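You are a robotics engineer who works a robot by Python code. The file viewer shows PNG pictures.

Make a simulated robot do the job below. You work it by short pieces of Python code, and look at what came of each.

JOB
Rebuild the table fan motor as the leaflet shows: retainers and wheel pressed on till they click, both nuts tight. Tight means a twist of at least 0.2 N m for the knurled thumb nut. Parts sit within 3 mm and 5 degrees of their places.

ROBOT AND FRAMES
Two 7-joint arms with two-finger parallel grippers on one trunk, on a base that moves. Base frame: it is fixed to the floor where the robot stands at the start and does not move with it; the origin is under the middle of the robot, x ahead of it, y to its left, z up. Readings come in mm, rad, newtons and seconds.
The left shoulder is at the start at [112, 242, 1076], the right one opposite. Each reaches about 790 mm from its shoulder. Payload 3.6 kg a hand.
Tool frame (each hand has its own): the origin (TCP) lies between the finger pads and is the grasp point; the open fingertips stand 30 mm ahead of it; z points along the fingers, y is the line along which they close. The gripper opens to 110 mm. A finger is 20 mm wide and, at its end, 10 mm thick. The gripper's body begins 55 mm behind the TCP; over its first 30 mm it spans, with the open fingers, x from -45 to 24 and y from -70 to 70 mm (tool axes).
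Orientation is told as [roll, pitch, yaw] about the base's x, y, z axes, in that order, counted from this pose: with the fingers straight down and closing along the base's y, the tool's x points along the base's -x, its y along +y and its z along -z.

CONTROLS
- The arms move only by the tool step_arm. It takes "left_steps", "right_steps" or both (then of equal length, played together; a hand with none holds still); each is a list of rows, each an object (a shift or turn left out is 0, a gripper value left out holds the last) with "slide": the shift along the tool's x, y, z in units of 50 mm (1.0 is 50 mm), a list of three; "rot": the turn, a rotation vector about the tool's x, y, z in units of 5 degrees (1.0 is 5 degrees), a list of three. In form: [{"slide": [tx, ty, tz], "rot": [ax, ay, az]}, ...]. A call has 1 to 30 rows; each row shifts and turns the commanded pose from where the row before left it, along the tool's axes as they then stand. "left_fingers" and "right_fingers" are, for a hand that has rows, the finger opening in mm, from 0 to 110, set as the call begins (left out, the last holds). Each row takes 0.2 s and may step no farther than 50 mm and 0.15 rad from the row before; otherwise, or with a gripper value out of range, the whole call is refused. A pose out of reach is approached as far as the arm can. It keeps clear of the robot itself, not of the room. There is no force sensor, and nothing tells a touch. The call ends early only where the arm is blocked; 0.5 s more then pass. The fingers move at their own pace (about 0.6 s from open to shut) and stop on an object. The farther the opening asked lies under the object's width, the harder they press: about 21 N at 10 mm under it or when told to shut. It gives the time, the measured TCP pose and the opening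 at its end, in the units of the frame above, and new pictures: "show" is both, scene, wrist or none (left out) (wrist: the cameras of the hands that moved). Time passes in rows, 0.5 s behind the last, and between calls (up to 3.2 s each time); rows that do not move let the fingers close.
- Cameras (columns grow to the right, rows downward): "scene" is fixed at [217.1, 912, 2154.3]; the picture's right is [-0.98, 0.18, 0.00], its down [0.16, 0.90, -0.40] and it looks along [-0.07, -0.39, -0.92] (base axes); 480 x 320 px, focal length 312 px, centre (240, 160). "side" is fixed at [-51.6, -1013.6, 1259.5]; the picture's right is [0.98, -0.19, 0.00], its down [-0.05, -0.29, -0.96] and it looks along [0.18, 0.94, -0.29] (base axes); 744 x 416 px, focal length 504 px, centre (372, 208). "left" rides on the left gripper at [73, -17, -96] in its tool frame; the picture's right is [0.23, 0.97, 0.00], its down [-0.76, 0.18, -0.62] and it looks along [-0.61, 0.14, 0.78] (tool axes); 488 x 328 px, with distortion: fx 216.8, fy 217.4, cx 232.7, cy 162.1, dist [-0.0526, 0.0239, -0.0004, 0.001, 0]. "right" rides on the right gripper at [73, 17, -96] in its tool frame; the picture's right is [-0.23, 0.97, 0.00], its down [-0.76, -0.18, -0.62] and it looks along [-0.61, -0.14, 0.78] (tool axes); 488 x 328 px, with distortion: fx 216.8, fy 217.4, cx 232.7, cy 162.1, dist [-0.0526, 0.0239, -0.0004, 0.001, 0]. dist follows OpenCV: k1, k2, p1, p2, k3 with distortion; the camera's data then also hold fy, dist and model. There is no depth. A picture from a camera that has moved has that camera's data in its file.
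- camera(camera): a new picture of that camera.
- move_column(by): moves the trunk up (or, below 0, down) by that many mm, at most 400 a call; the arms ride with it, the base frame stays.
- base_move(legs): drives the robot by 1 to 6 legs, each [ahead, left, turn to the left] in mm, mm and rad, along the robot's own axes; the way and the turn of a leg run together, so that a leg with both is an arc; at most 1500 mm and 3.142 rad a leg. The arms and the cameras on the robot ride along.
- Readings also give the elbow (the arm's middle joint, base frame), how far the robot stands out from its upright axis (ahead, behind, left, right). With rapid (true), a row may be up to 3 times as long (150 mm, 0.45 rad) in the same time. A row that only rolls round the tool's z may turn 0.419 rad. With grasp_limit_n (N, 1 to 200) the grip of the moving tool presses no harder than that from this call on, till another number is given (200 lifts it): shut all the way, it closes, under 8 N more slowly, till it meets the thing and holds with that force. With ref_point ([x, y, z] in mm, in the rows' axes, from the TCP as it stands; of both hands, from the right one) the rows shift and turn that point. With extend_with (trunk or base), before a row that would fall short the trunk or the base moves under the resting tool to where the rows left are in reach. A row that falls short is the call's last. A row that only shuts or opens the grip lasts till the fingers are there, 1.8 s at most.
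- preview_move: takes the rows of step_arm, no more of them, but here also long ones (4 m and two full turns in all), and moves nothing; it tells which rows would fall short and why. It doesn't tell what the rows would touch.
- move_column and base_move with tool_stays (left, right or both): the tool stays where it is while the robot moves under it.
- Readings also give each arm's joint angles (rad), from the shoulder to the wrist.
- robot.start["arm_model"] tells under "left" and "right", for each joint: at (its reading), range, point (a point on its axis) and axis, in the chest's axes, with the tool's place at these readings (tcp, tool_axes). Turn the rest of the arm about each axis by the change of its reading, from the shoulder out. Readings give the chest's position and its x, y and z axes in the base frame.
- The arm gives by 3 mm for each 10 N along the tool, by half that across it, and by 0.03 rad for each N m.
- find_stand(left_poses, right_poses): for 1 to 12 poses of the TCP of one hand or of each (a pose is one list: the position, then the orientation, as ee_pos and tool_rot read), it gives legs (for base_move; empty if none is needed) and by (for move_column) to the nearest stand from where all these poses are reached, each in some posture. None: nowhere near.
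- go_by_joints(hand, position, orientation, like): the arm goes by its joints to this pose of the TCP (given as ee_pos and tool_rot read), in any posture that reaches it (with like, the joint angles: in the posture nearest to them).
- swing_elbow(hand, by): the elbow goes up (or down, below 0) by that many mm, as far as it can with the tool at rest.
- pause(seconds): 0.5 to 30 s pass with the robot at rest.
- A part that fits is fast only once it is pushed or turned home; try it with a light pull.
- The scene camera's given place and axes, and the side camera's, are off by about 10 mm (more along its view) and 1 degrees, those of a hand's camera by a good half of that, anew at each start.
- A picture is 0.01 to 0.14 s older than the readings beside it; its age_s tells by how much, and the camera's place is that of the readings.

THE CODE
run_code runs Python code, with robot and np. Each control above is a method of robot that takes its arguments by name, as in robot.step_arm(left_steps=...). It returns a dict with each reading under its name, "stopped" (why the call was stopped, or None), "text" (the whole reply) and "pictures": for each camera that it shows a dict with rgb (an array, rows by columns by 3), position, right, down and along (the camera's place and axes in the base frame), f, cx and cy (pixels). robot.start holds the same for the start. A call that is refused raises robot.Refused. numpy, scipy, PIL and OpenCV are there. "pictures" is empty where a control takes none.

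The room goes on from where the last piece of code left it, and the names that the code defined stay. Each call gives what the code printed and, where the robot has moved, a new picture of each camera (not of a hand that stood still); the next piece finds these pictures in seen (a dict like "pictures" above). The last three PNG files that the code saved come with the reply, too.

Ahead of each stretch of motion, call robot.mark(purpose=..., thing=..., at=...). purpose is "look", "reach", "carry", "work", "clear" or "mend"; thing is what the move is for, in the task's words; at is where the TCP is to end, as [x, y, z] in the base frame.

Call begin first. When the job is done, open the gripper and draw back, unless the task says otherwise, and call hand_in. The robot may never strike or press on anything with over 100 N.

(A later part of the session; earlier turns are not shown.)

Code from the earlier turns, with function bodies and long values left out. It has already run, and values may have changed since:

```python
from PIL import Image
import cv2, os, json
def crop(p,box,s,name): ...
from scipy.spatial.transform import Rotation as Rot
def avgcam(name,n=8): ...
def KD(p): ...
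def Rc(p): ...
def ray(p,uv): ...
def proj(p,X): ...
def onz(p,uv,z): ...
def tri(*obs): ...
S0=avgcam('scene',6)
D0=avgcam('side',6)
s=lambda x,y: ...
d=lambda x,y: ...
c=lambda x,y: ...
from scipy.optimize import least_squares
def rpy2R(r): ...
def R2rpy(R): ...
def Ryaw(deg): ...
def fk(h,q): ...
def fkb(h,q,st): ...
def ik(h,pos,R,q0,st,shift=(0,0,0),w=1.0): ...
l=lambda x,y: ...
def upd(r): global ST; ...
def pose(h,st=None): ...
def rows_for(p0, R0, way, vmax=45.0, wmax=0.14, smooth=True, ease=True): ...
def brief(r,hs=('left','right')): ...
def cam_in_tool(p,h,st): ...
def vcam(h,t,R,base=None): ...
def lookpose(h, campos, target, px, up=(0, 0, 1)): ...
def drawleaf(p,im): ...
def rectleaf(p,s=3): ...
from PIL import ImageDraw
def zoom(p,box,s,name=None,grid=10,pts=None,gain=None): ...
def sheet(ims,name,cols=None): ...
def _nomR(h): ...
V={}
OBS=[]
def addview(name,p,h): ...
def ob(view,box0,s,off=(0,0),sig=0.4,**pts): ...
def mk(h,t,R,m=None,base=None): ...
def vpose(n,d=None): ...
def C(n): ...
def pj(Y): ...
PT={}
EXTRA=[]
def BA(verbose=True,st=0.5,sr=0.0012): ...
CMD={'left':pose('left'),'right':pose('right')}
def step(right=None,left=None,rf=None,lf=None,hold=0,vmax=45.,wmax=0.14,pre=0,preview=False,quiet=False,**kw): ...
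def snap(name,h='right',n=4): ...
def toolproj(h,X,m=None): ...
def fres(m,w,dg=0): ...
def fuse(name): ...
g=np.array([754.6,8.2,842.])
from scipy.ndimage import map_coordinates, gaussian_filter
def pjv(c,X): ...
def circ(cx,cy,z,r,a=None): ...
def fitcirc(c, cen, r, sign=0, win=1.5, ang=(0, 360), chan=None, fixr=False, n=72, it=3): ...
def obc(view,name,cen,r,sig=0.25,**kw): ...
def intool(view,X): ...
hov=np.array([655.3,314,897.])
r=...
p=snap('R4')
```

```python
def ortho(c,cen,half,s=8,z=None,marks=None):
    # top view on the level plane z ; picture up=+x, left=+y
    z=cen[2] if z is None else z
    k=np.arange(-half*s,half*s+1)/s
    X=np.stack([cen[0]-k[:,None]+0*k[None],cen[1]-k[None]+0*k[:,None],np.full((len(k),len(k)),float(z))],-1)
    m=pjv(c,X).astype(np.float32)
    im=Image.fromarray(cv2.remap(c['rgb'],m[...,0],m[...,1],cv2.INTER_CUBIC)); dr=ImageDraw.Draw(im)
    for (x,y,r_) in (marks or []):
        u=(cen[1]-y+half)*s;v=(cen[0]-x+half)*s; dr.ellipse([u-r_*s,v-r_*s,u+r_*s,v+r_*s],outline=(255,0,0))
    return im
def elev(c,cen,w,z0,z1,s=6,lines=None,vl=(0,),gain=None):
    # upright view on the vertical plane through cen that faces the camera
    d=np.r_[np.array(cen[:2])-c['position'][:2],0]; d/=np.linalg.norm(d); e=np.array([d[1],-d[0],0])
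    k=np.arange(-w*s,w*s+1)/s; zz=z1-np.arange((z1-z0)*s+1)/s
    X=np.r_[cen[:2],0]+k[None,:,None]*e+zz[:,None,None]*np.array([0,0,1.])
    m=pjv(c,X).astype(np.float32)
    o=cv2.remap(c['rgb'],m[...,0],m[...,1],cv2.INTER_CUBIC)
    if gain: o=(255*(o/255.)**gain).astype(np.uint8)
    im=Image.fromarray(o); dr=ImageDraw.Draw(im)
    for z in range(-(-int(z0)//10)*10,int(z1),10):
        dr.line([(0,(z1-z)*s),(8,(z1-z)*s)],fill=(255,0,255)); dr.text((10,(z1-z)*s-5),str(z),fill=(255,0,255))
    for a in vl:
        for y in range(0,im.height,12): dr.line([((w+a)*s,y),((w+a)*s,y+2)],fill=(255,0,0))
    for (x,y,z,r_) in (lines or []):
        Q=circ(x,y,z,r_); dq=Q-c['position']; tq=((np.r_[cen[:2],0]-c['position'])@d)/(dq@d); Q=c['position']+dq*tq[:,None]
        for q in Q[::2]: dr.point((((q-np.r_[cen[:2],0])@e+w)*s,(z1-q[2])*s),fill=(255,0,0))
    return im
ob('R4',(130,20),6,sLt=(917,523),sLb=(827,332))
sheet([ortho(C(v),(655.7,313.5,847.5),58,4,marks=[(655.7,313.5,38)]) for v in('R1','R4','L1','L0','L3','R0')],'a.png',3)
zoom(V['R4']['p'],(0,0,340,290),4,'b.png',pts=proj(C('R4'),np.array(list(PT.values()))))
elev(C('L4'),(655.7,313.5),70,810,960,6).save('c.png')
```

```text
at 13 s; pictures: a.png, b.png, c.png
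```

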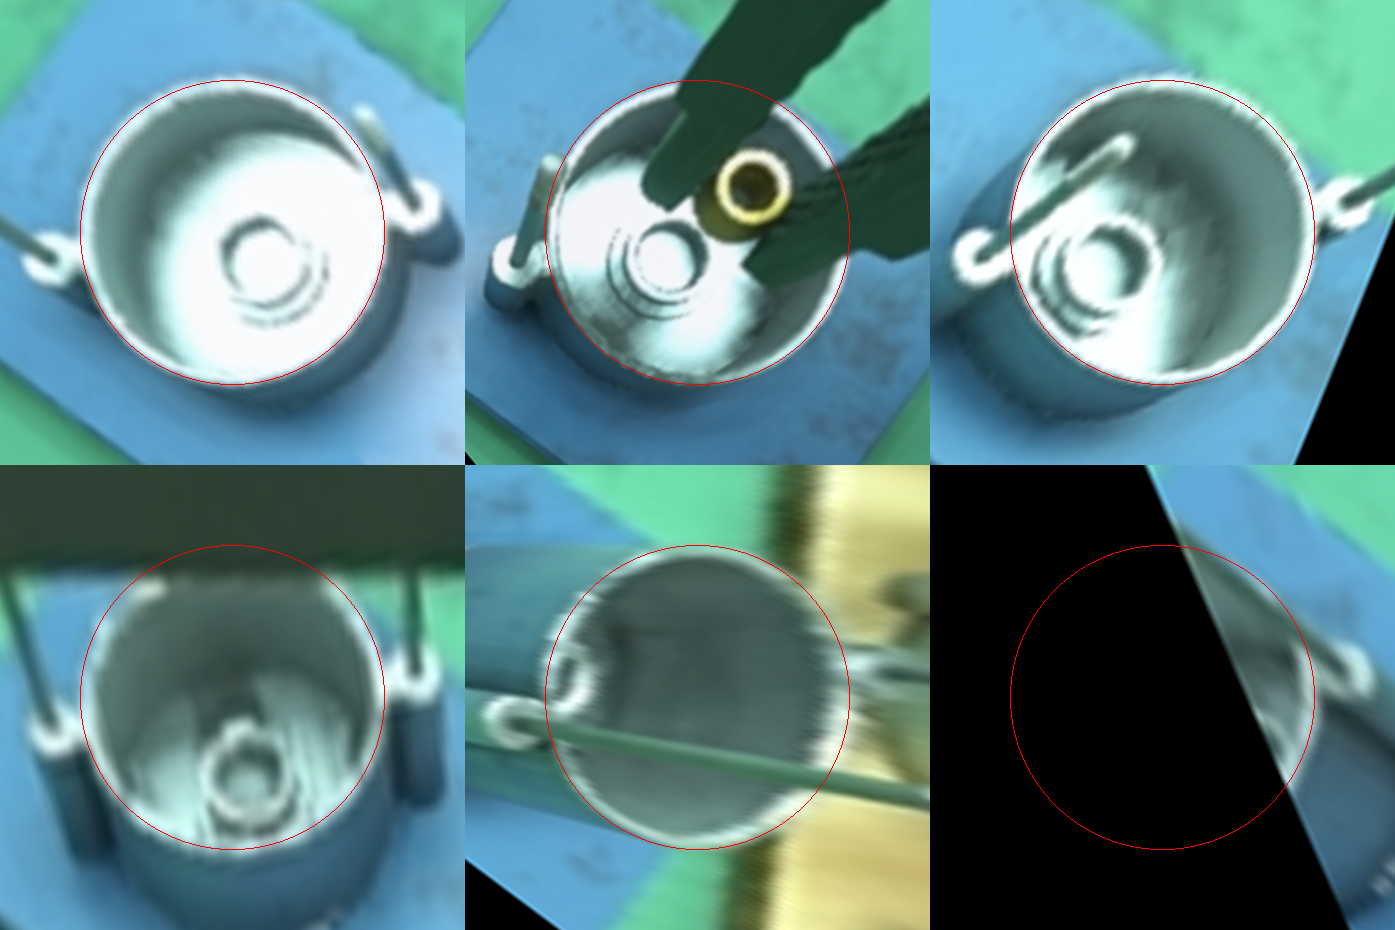

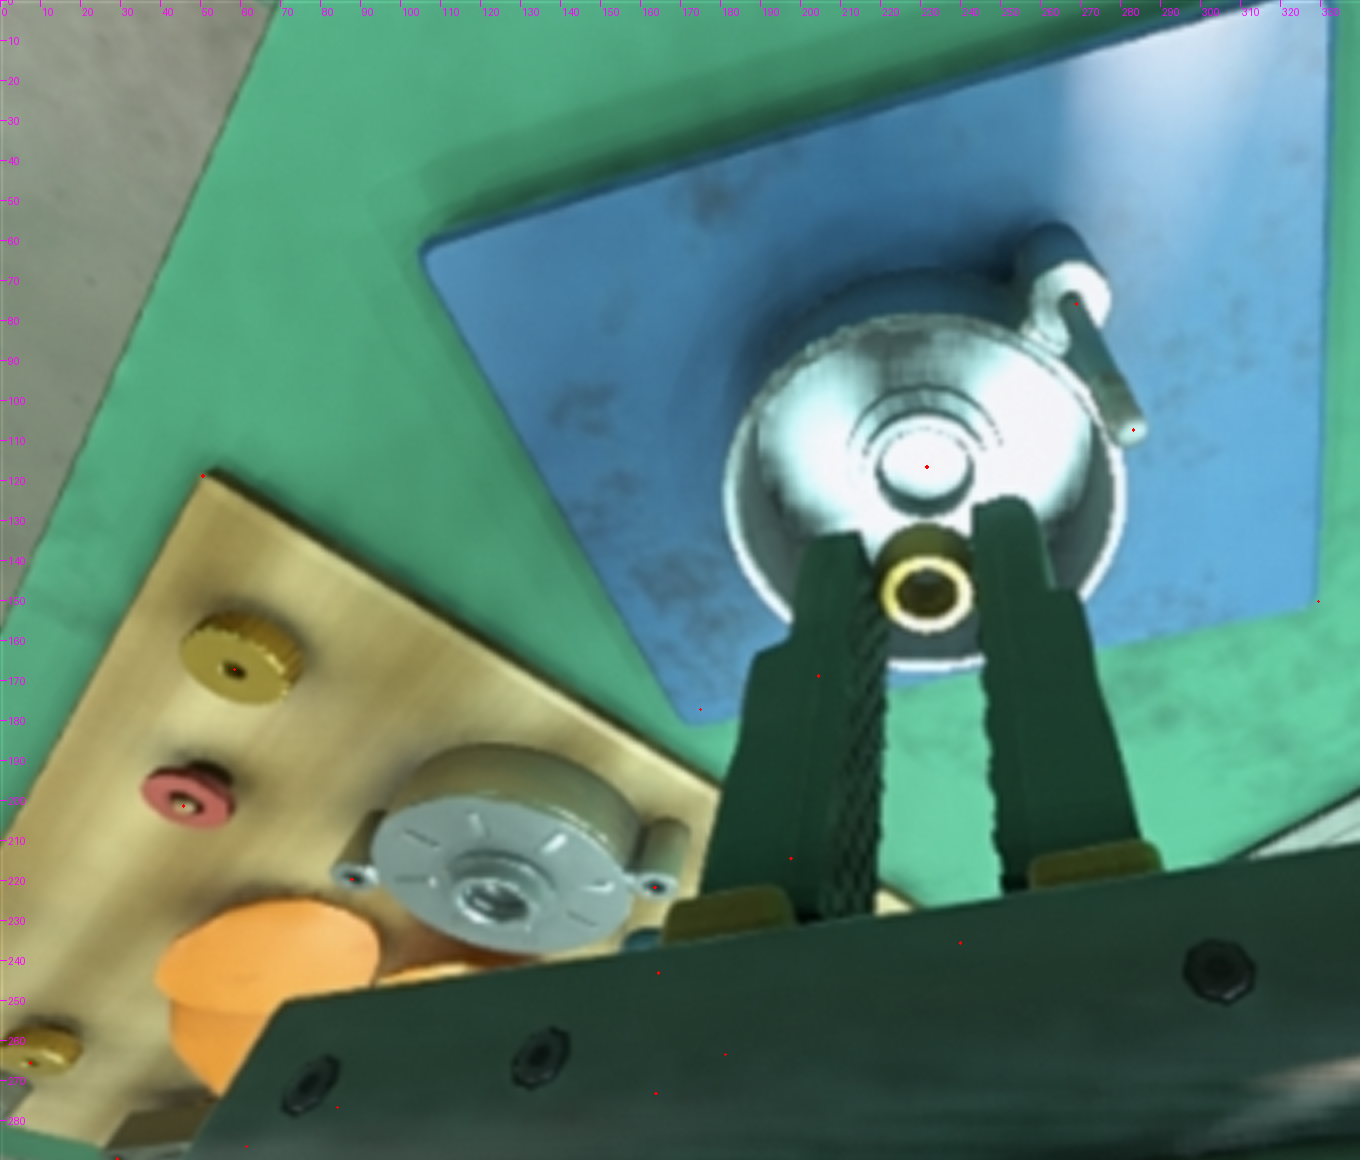

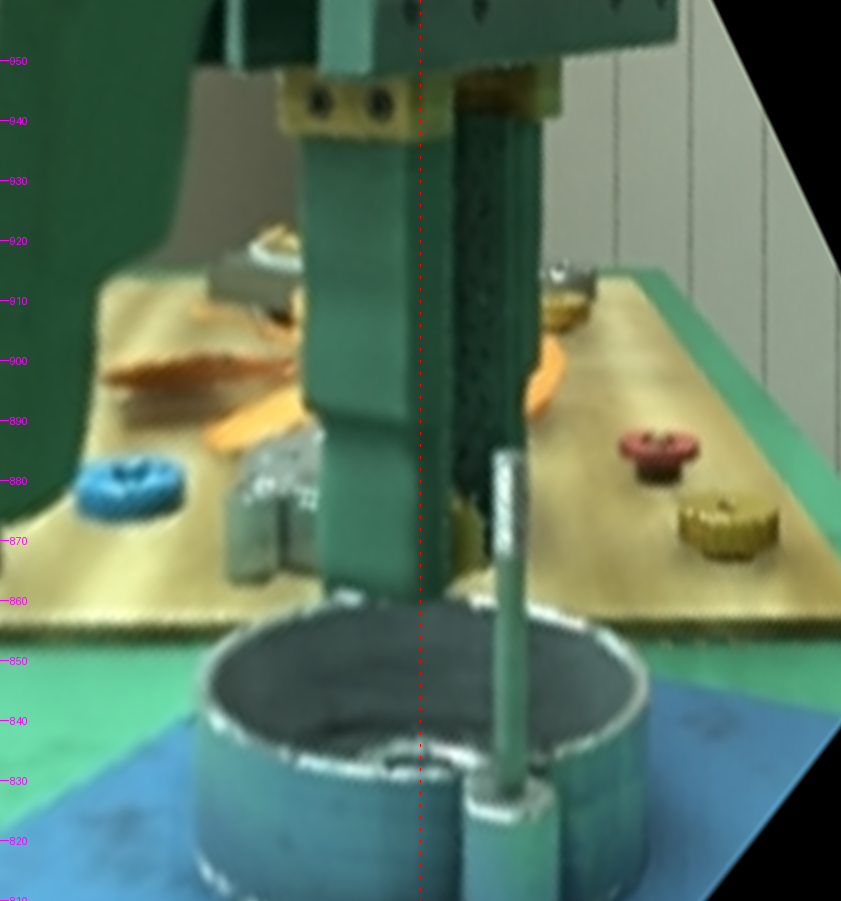

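```python
ob('R4',(0,0),4,nut2=(234,670),redpeg=(184,805),ear1=(354,878),ear2=(656,886),sig=0.5)
def ridge(c,cen,r,ang=(0,360),win=2.5,n=72):
    g=c['rgb'].astype(float)[...,0]; x,y,z=cen
    a=np.concatenate([np.radians(np.linspace(a0,a1,max(4,int(n*(a1-a0)/360)),endpoint=False)) for a0,a1 in np.reshape(ang,(-1,2))])
    for _ in range(3):
        rs=r+np.linspace(-win,win,41)
        X=np.stack([x+rs[None]*np.cos(a)[:,None],y+rs[None]*np.sin(a)[:,None],np.full((len(a),41),z)],-1)
        uv=pjv(c,X); I=gaussian_filter(map_coordinates(g,[uv[...,1],uv[...,0]],order=3),(0,3),mode='nearest')
        k=I.argmax(1); ok=(I.max(1)-np.maximum(I[:,0],I[:,-1])>25); E=X[np.arange(len(a)),k][ok]
        so=least_squares(lambda v:np.hypot(E[:,0]-v[0],E[:,1]-v[1])-v[2],[x,y,r],loss='soft_l1',f_scale=0.2); x,y,r=so.x
    return np.array([x,y,z]),r,np.sqrt(np.mean(so.fun**2)),ok.mean()
for v in('R1','R4','L1','L0','L3'):
    X,rr,e,fr=ridge(C(v),(655.7,313.5,847.5),36.8); print(v,X.round(2),round(rr,2),round(e,2),round(fr,2))
    if v!='L0': OBS.append((v,'rim',pjv(C(v),X),0.35))
OBS[:]=[o for o in OBS if o[1] not in('boss','P1','P3','P4')]
EXTRA.append(lambda P,m:np.r_[(P['sRt']-P['sRb'])[:2],(P['sLt']-P['sLb'])[:2],(P['rim']-(P['sLb']+P['sRb'])/2)[:2],P['sRt'][2]-P['sLt'][2],P['sRb'][2]-P['sLb'][2],P['nut1'][2]-P['nut2'][2],P['ear1'][2]-P['ear2'][2],P['stA'][2]-P['stC'][2],P['stB'][2]-P['stD'][2],P['stA'][2]-P['stB'][2],P['bushA'][2]-P['bushB'][2]]/0.25)
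BA(st=0.6)
AX=PT['rim'][:2].copy(); print(vpose('R4')[0],V['R4']['d'])
for z in(828,831,834): print(z,fitcirc(C('R4'),np.r_[AX,z],9.5,sign=1,ang=(-120,40),win=2))
sheet([ortho(C(v),np.r_[AX,831],22,10,marks=[(*AX,9.5),(*AX,12.5)]) for v in('R1','R4','L1','L0','L3')],'a.png',3)
```

```text
R1 [655.97 313.28 847.5 ] 36.77 0.13 0.6
R4 [655.45 313.06 847.5 ] 36.7 0.15 0.49
L1 [656.34 313.3  847.5 ] 36.92 0.2 0.79
L0 [655.31 313.21 847.5 ] 36.76 0.22 0.49
L3 [656.33 313.97 847.5 ] 36.42 0.33 0.61
rms px 0.23 big []
mount R [ 5.8  1.6  1.3 -0.2 -0.8 -8.9] [0.3 0.3 0.3 2.1 1.6 1.4]  L [ 4.9 -4.2 -3.2  0.7 -5.4  1.7] [1.3 1.4 1.7 3.4 3.3 3. ]
nut1 [ 540.4 -126.4  823.6] [0.7 0.8 0.7] 2
nut2 [554.5 155.6 823.6] [0.5 0.6 0.7] 4
redpeg [555.2  88.9 823.6] [0.5 0.6 0.8] 4
stA [ 586.  -169.7  837.1] [0.7 0.9 0.8] 2
stB [ 627.  -119.1  837. ] [0.8 0.8 0.8] 2
stC [ 677.1 -160.5  837.1] [0.6 0.8 0.8] 3
stD [ 636.3 -210.4  837. ] [0.9 1.  0.8] 2
white [ 737.2 -173.7  822.9] [0.7 1.1 1.1] 3
bushB [754.5   8.  821.4] [0.7 0.5 1.2] 4
hub [642.  -10.8 852.6] [0.8 0.7 1.2] 2
ear1 [605.3 101.  832.7] [0.5 0.6 0.7] 3
ear2 [678.4 157.  832.7] [0.6 0.6 0.8] 4
tnl [529.8 196.5 808.7] [0.8 1.  1.1] 3
tfr [ 743.9 -268.9  809.2] [2.2 2.6 2.6] 2
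bushA [759.1  59.  821.4] [0.7 0.4 1.2] 3
blue [709.7  93.4 820.2] [1.  1.  1.7] 2
tfl [792.1 166.8 810.8] [1.3 1.5 1.7] 2
sRt [662.4 267.3 895.9] [0.6 0.6 0.8] 2
sRb [662.4 267.3 847.6] [0.6 0.5 0.8] 5
sLt [649.2 359.  895.9] [0.6 0.5 0.8] 4
sLb [649.  358.9 847.6] [0.6 0.5 0.8] 5
rim [655.8 313.1 847.6] [0.5 0.5 0.8] 4
[654.84661373 314.61426777 896.69552611] [ 2.15118362e-01 -1.77476007e-02  1.58939041e-01  1.64513982e-05
 -1.44607520e-04 -4.55150031e-04]
828 (array([656.28893971, 312.08711485, 828.        ]), np.float64(10.282310510517252), np.float64(0.11550174523316283), np.float64(1.0))
831 (array([655.27570242, 313.3218038 , 831.        ]), np.float64(10.145395813413511), np.float64(0.11437087477570869), np.float64(1.0))
834 (array([654.32112417, 314.48860515, 834.        ]), np.float64(9.923987593596047), np.float64(0.10863417170321714), np.float64(1.0))
at 13 s; pictures: a.png
```

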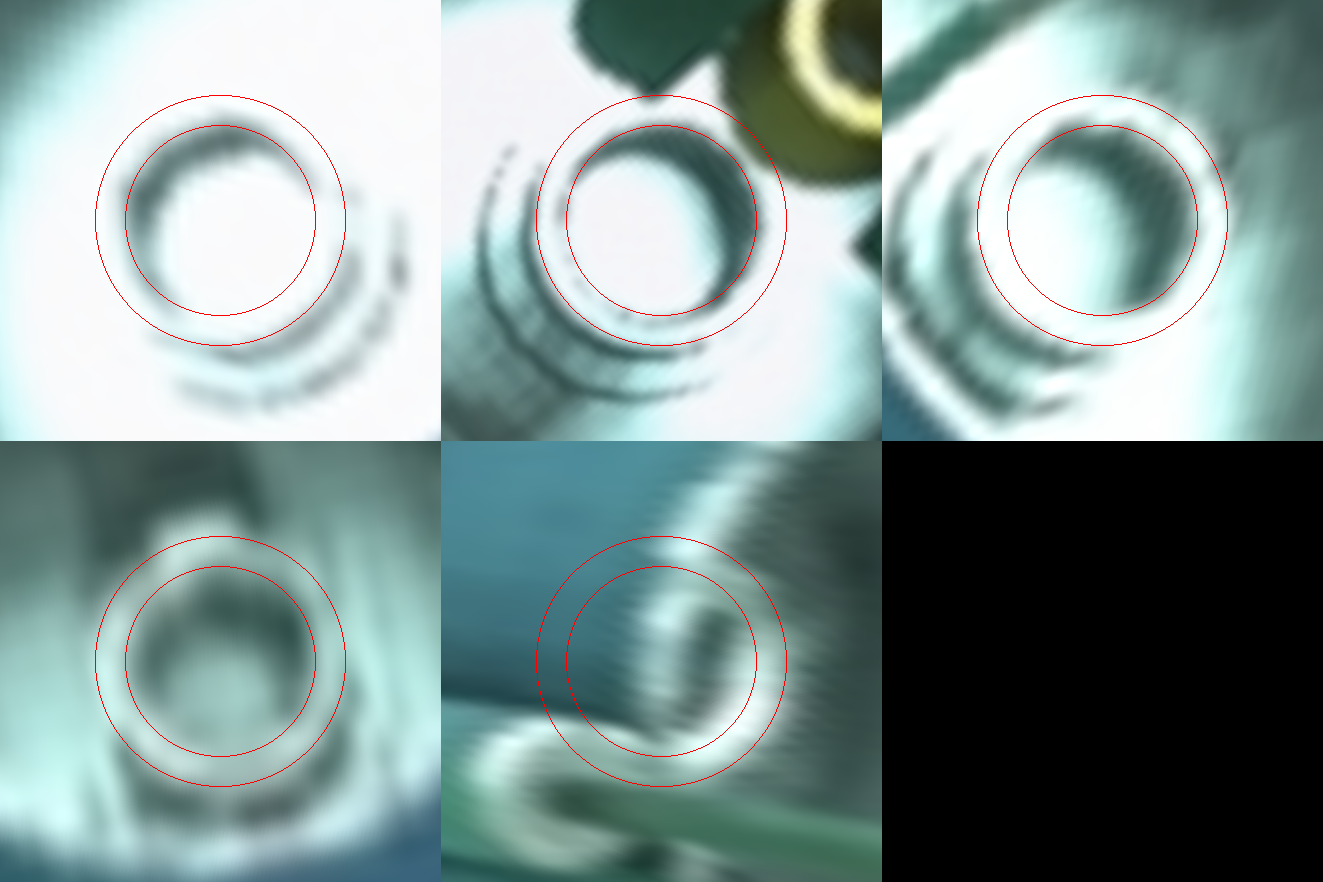

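```python
def held(view,ztool,r,**kw):
    t,R=vpose(view); X,rr,e,fr=fitcirc(C(view),t+R@np.array([0,0,ztool]),r,**kw)
    h=intool(view,X); print('held',h.round(2),'r',round(rr,2),'e',round(e,2),round(fr,2)); return h
def off(view): return vpose(view)[0]-V[view]['cmd'][0]
hb=held('R4',21.3,5,sign=1); print(off('R4'))
Rw=Ryaw(-37)
tgt=np.r_[AX-(Rw@hb)[:2],861.0]-off('R4'); print(tgt)
robot.mark(purpose='carry',thing='first bush',at=tgt.round(1).tolist())
r=step(right=[(tgt+[0,0,10],Rw,26),(tgt,Rw,6)])
p=snap('R5'); fuse('R5'); snap('L5','left')
sheet([zoom(p,(180,100,290,190),8),elev(C('L5'),AX,50,810,900,8)],'a.png')
```

```text
held [-0.05 -0.17 21.3 ] r 5.06 e 0.1 1.0
[-0.45338627  0.61426777 -0.30447389]
[656.28588265 312.6514549  861.30447389]
right 3 rows [656.1 313.9 862.3] [  0.1  -0.2 -36.9] err [-0.2  1.2  1. ] [-1. -3.  2.] gap 16.8 q [ 1.93  0.17 -1.75  1.7  -2.01  1.68 -1.49] t 14.2 
R5 (array([0.38, 1.09, 0.31]), array([-0.8,  0.8,  2. ]))
L5 (array([ 0.76,  1.62, -0.41]), array([-3.6, -0.4, -1. ]))
at 14 s; pictures: scene, right, side, a.png
```

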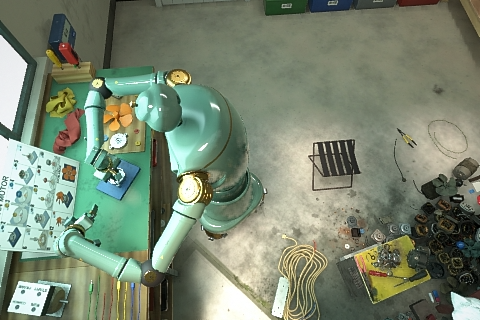

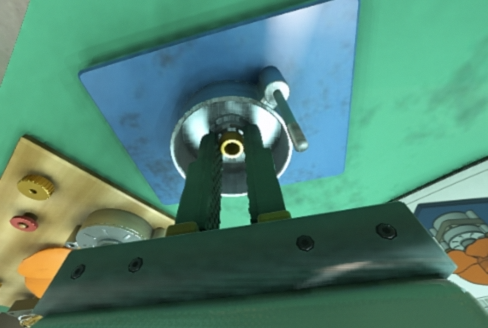

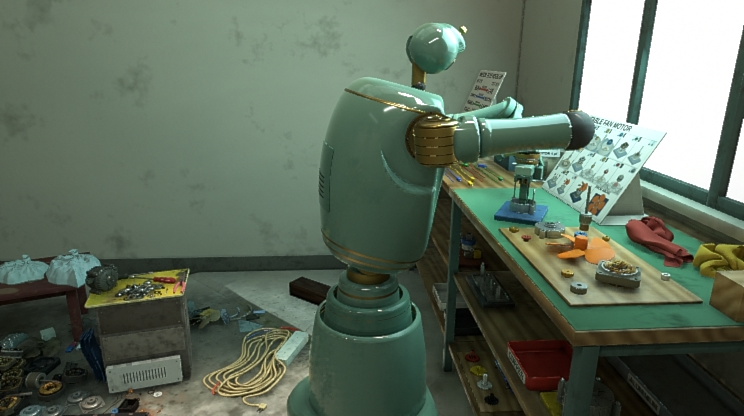

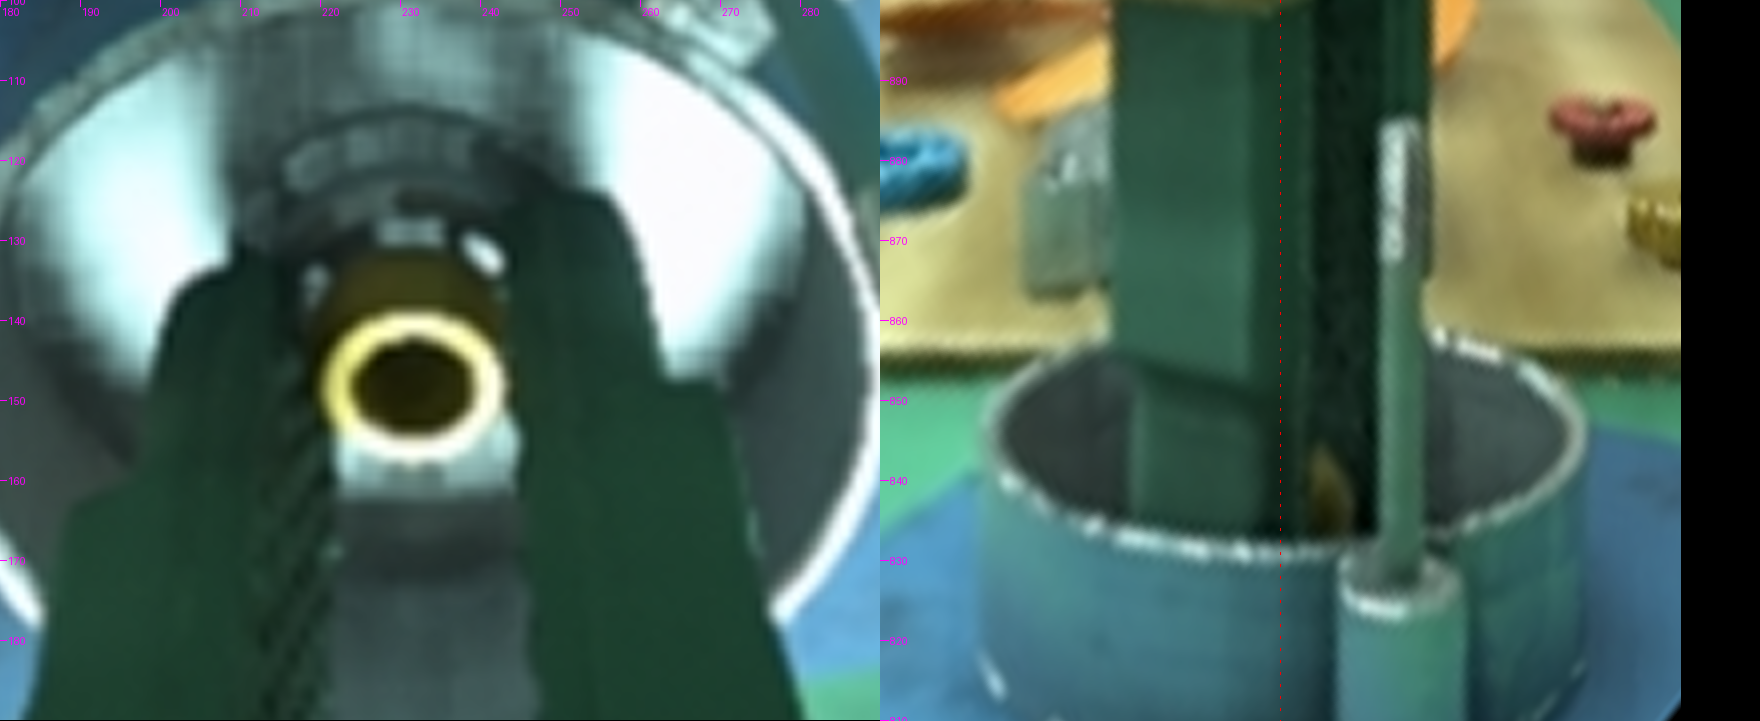

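```python
X,rr,e,fr=ridge(C('R5'),PT['rim'],36.75); print(X,rr,e,fr,vpose('R5')[0], intool('R5',X))
hb=held('R5',21.3,5,sign=1)
zoom(V['R5']['p'],(0,40,330,260),4,'a.png',pts=proj(C('R5'),np.array(list(PT.values()))))
```

```text
[655.87531261 313.41384062 847.60344154] 36.76502700878047 0.1558462556330573 0.5138888888888888 [656.2887875  313.84687066 862.0707572 ] [ 0.09910922 -0.59885511 14.46697096]
held [-0.1  -0.17 21.3 ] r 5.01 e 0.12 1.0
at 14 s; pictures: a.png
```

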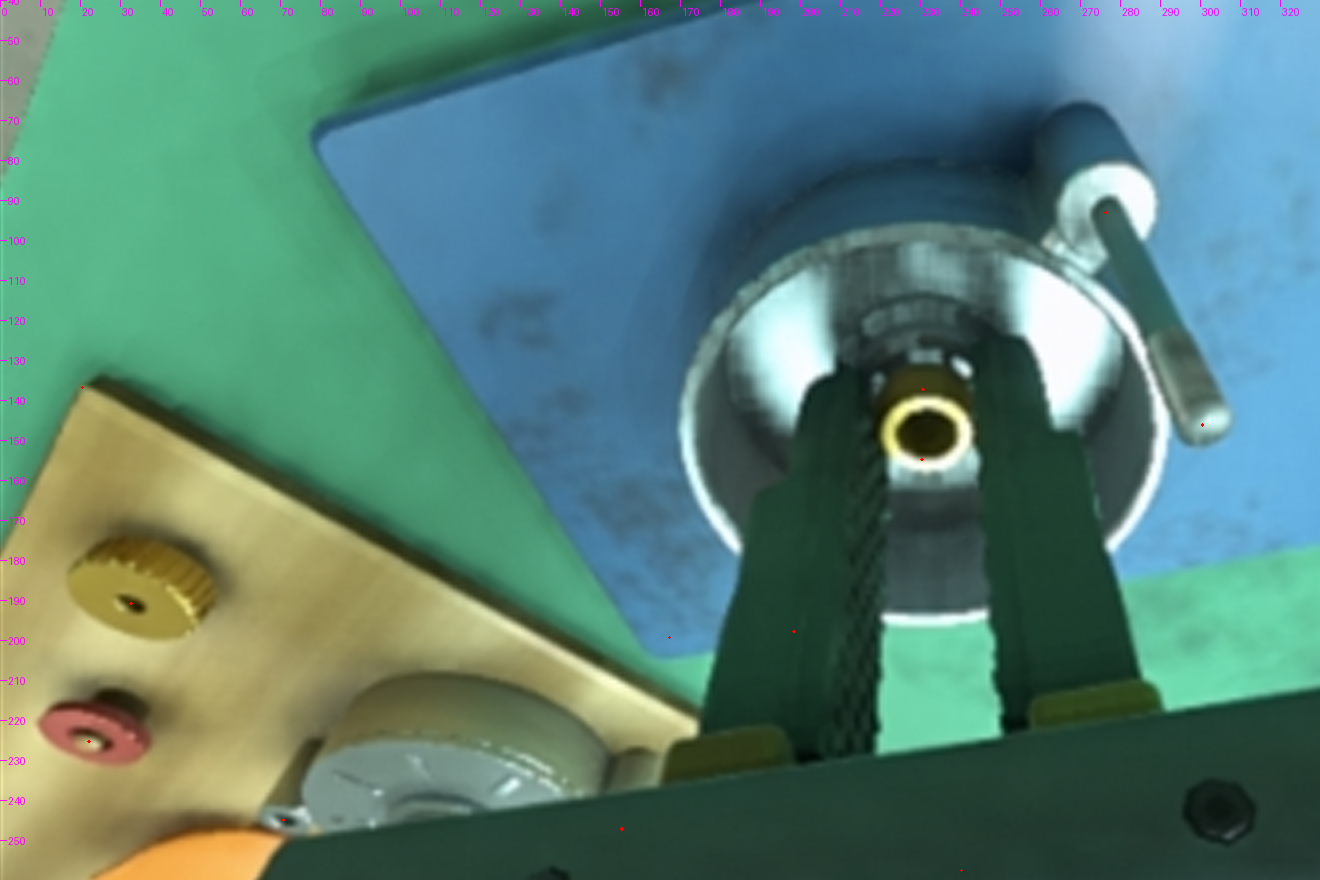

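```python
ob('R5',(0,40),4,sig=0.5,nut2=(131,604),redpeg=(90,741),ear1=(286,821),sLt=(1204,422),sLb=(1108,211)); OBS.append(('R5','rim',pjv(C('R5'),X),0.35))
robot.mark(purpose='clear',thing='first bush',at=(tgt+[0,0,-1]).round(1).tolist())
r=step(right=[(tgt+[0,-0.3,-1.2],Rw,6)],rf=26,hold=1)
p=snap('R6'); fuse('R6')
sheet([zoom(p,(180,100,290,190),8)],'a.png')
for z in(834,836,838): print(fitcirc(C('R6'),np.r_[AX,z],5,sign=1))
sheet([ortho(C(v),np.r_[PT['blue'][:2],820],60,5) for v in('R1','R2','R3')],'b.png',3)
```

```text
right 2 rows [655.8 314.1 860.6] [  0.   -0.2 -36.9] err [-0.5  1.7  0.5] [-2. -2.  2.] gap 26.5 q [ 1.92  0.17 -1.75  1.7  -2.01  1.68 -1.49] t 14.8 
R6 (array([ 0.55, -1.45, -0.23]), array([-1.4,  3.6,  0.7]))
(array([655.60398503, 313.59697451, 834.        ]), np.float64(4.940146610029096), np.float64(0.10776908294230247), np.float64(1.0))
(array([654.75472638, 314.62163893, 836.        ]), np.float64(4.859174247209284), np.float64(0.10504485158600542), np.float64(1.0))
(array([655.16727616, 313.95833423, 838.        ]), np.float64(6.2084812963483245), np.float64(0.7460835633292792), np.float64(0.8888888888888888))
at 15 s; pictures: scene, right, side, a.png, b.png
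```

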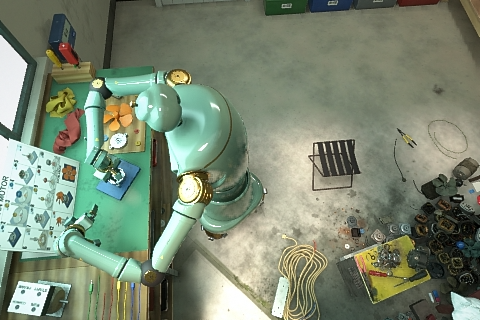

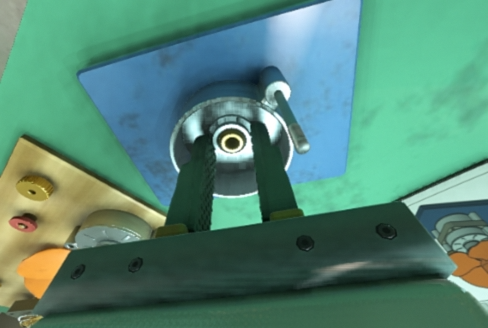

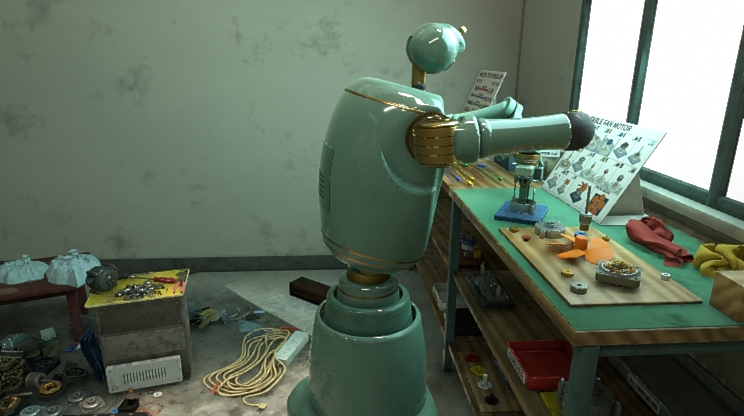

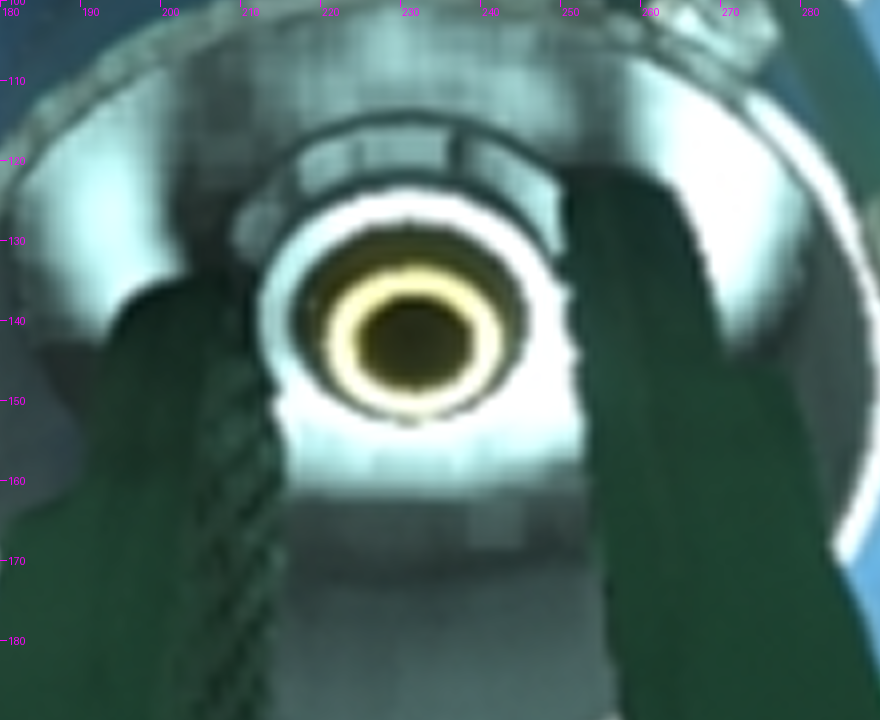

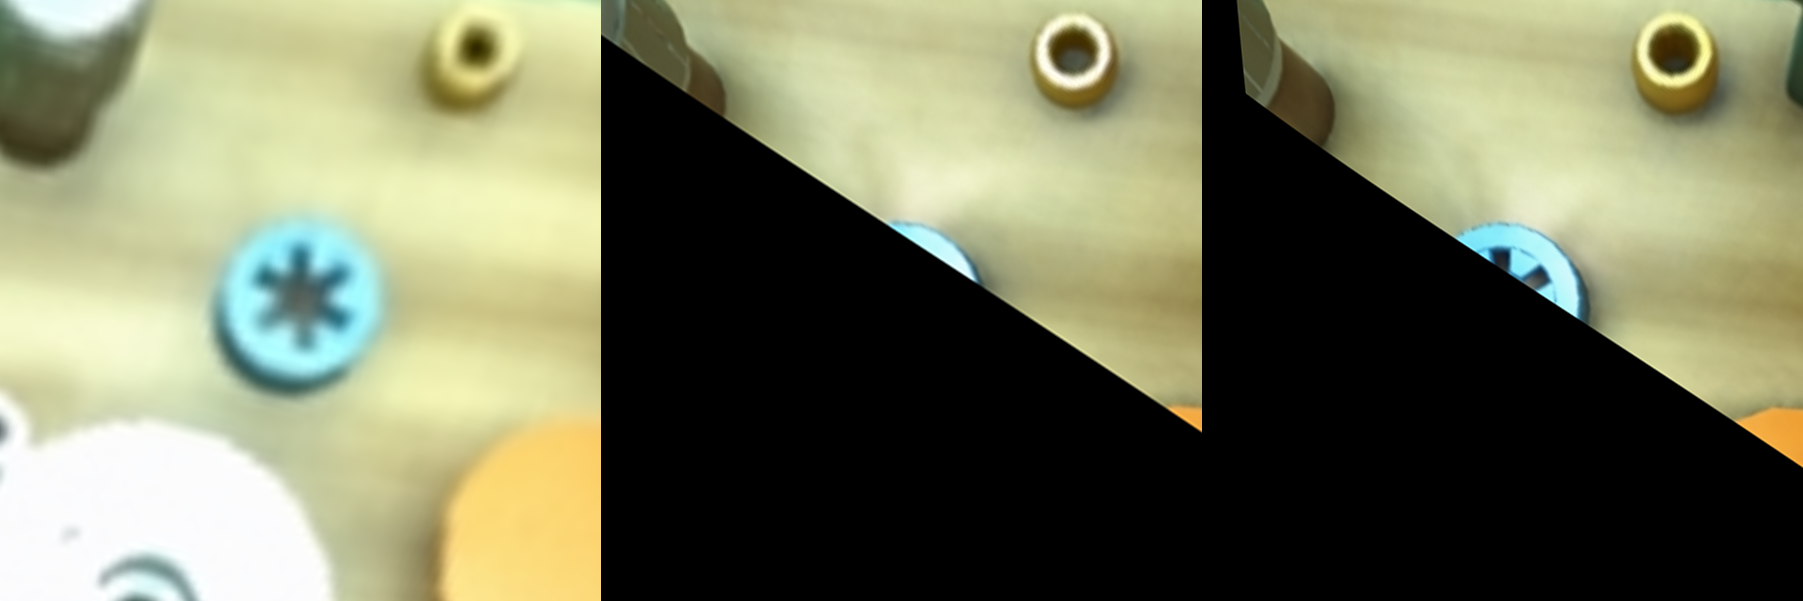

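```python
D1=avgcam('side',4); S2=avgcam('scene',4)
# calibrate the fixed cameras on the fitted points
def fitfixed(p,obs):
    X=np.array([PT[k] for k in obs]);uv=np.array(list(obs.values()))
    def mkc(x):
        q=dict(p);M=Rot.from_rotvec(x[3:]*1e-3).as_matrix()@Rc(p);q.update(position=p['position']+x[:3],right=M[0],down=M[1],along=M[2]);return q
    so=least_squares(lambda x:np.r_[((proj(mkc(x),X)-uv)/0.4).ravel(),x/[10,10,10,17,17,17]],np.zeros(6),loss='soft_l1')
    print(so.x.round(1),(so.fun[:-6]*0.4).round(1)); return mkc(so.x)
d=lambda x,y:(480+x/5-0.5,100+y/5-0.5)
s=lambda x,y:(x/6-0.5,60+y/6-0.5)
DC=fitfixed(D0,dict(tnl=d(97,648),tfr=d(1113,1008),nut1=d(437,858),white=d(928,873),redpeg=d(232,684),nut2=d(170,642),hub=d(505,686),sRt=d(270,447),sLt=d(177,412)))
SC=fitfixed(S0,dict(tnl=s(868,548),tfr=s(580,121),tfl=s(528,576),nut1=s(821,207),white=s(583,200),redpeg=s(821,428),nut2=s(827,497),hub=s(692,322),sRt=s(660,615),blue=s(627,467),bushA=s(565,441),bushB=s(570,388)))
rt=[o[2] for o in OBS if o[1]=='rtop'][0]
print('rotor top',tri((C('R1'),rt),(DC,d(548,431)),(SC,s(510,467))), onz(C('R1'),rt,928))
def withpic(c,p): q=dict(c); q['rgb']=p['rgb']; return q
sheet([zoom(D1,(480,130,610,240),7),zoom(seen['scene'],(70,120,160,210),9)],'a.png')
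zoom(V['L5']['p'],(0,0,200,260),5,'b.png',gain=0.7)
```

```text
[ 2.4 -4.3  1.6  0.6  1.4  6.9] [-0.9 -0.5  0.2 -0.5 -0.   0.2 -0.4  0.1 -0.2  0.1  0.2 -0.   0.5  0.4
  0.2  0.3  0.  -0.2]
[ -1.3  -3.8  -2.6  -0.9 -12.4 -20.5] [ 0.  -0.1  0.1  0.3  0.1 -0.4 -0.2 -0.1  0.2  0.  -0.1 -0.1  0.1  0.4
  0.1  0.1 -0.   0.1  0.1  0.2 -0.2 -0.  -0.3 -0.3]
rotor top (array([752.3, 144.7, 933.9]), [0.7, 0.3, 0.5]) [758.58985404 143.20132907 928.        ]
at 15 s; pictures: a.png, b.png
```

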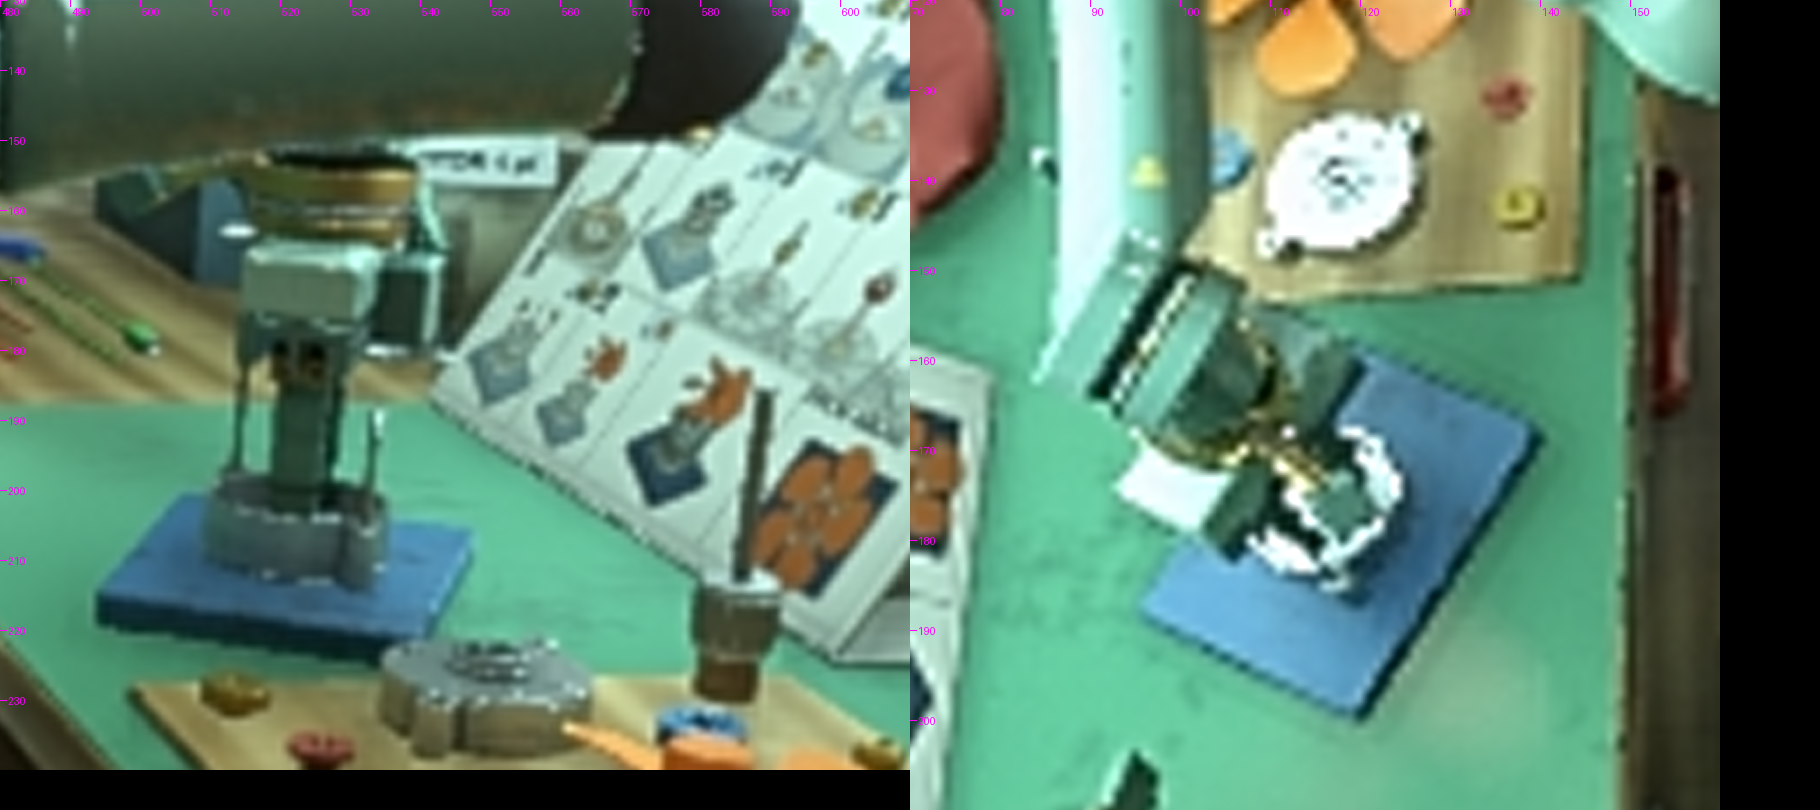

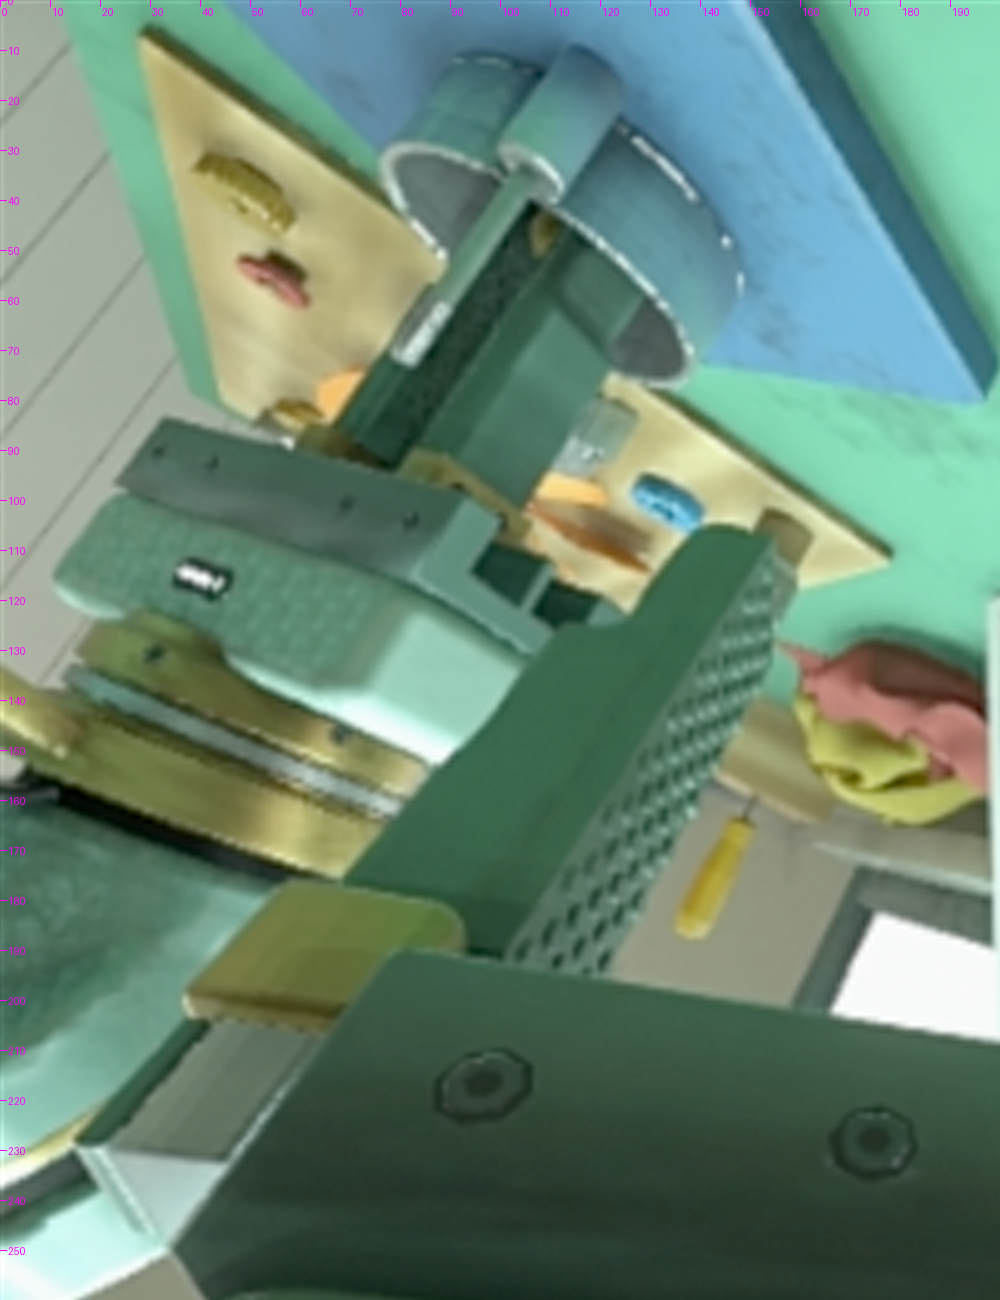

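```python
cur=CMD['right'][0]
robot.mark(purpose='clear',thing='first bush',at=(cur+[0,0,75]).round().tolist())
hov=np.array([709.7,93.4,884.])
robot.mark(purpose='reach',thing='blue retainer',at=hov.tolist())
r=step(right=[(cur+[0,0,45],Rw,30),((660,300,950),Ryaw(-42)),((672,190,962),Ryaw(-60)),((700,100,935),Ryaw(-78)),(hov+[0,0,20],Ryaw(-80),35),(hov,Ryaw(-80),25)])
p=snap('R7'); fuse('R7')
zoom(p,(0,0,488,250),3,'a.png',pts=proj(C('R7'),np.array(list(PT.values()))))
ortho(C('R7'),np.r_[PT['blue'][:2],820],25,14,marks=[(*PT['blue'][:2],16)]).save('b.png')
```

```text
right 10 rows [709.9  93.1 883.9] [ -0.1  -0.2 -80.3] err [ 0.2 -0.3 -0.1] [-3.  1. -6.] gap 25.8 q [ 2.    0.76 -1.79  1.83 -2.02  1.74 -1.23] t 17.3 
R7 (array([ 0.68, -0.05, -0.13]), array([-0.4,  2.6,  1.1]))
at 17 s; pictures: scene, right, side, a.png, b.png
```

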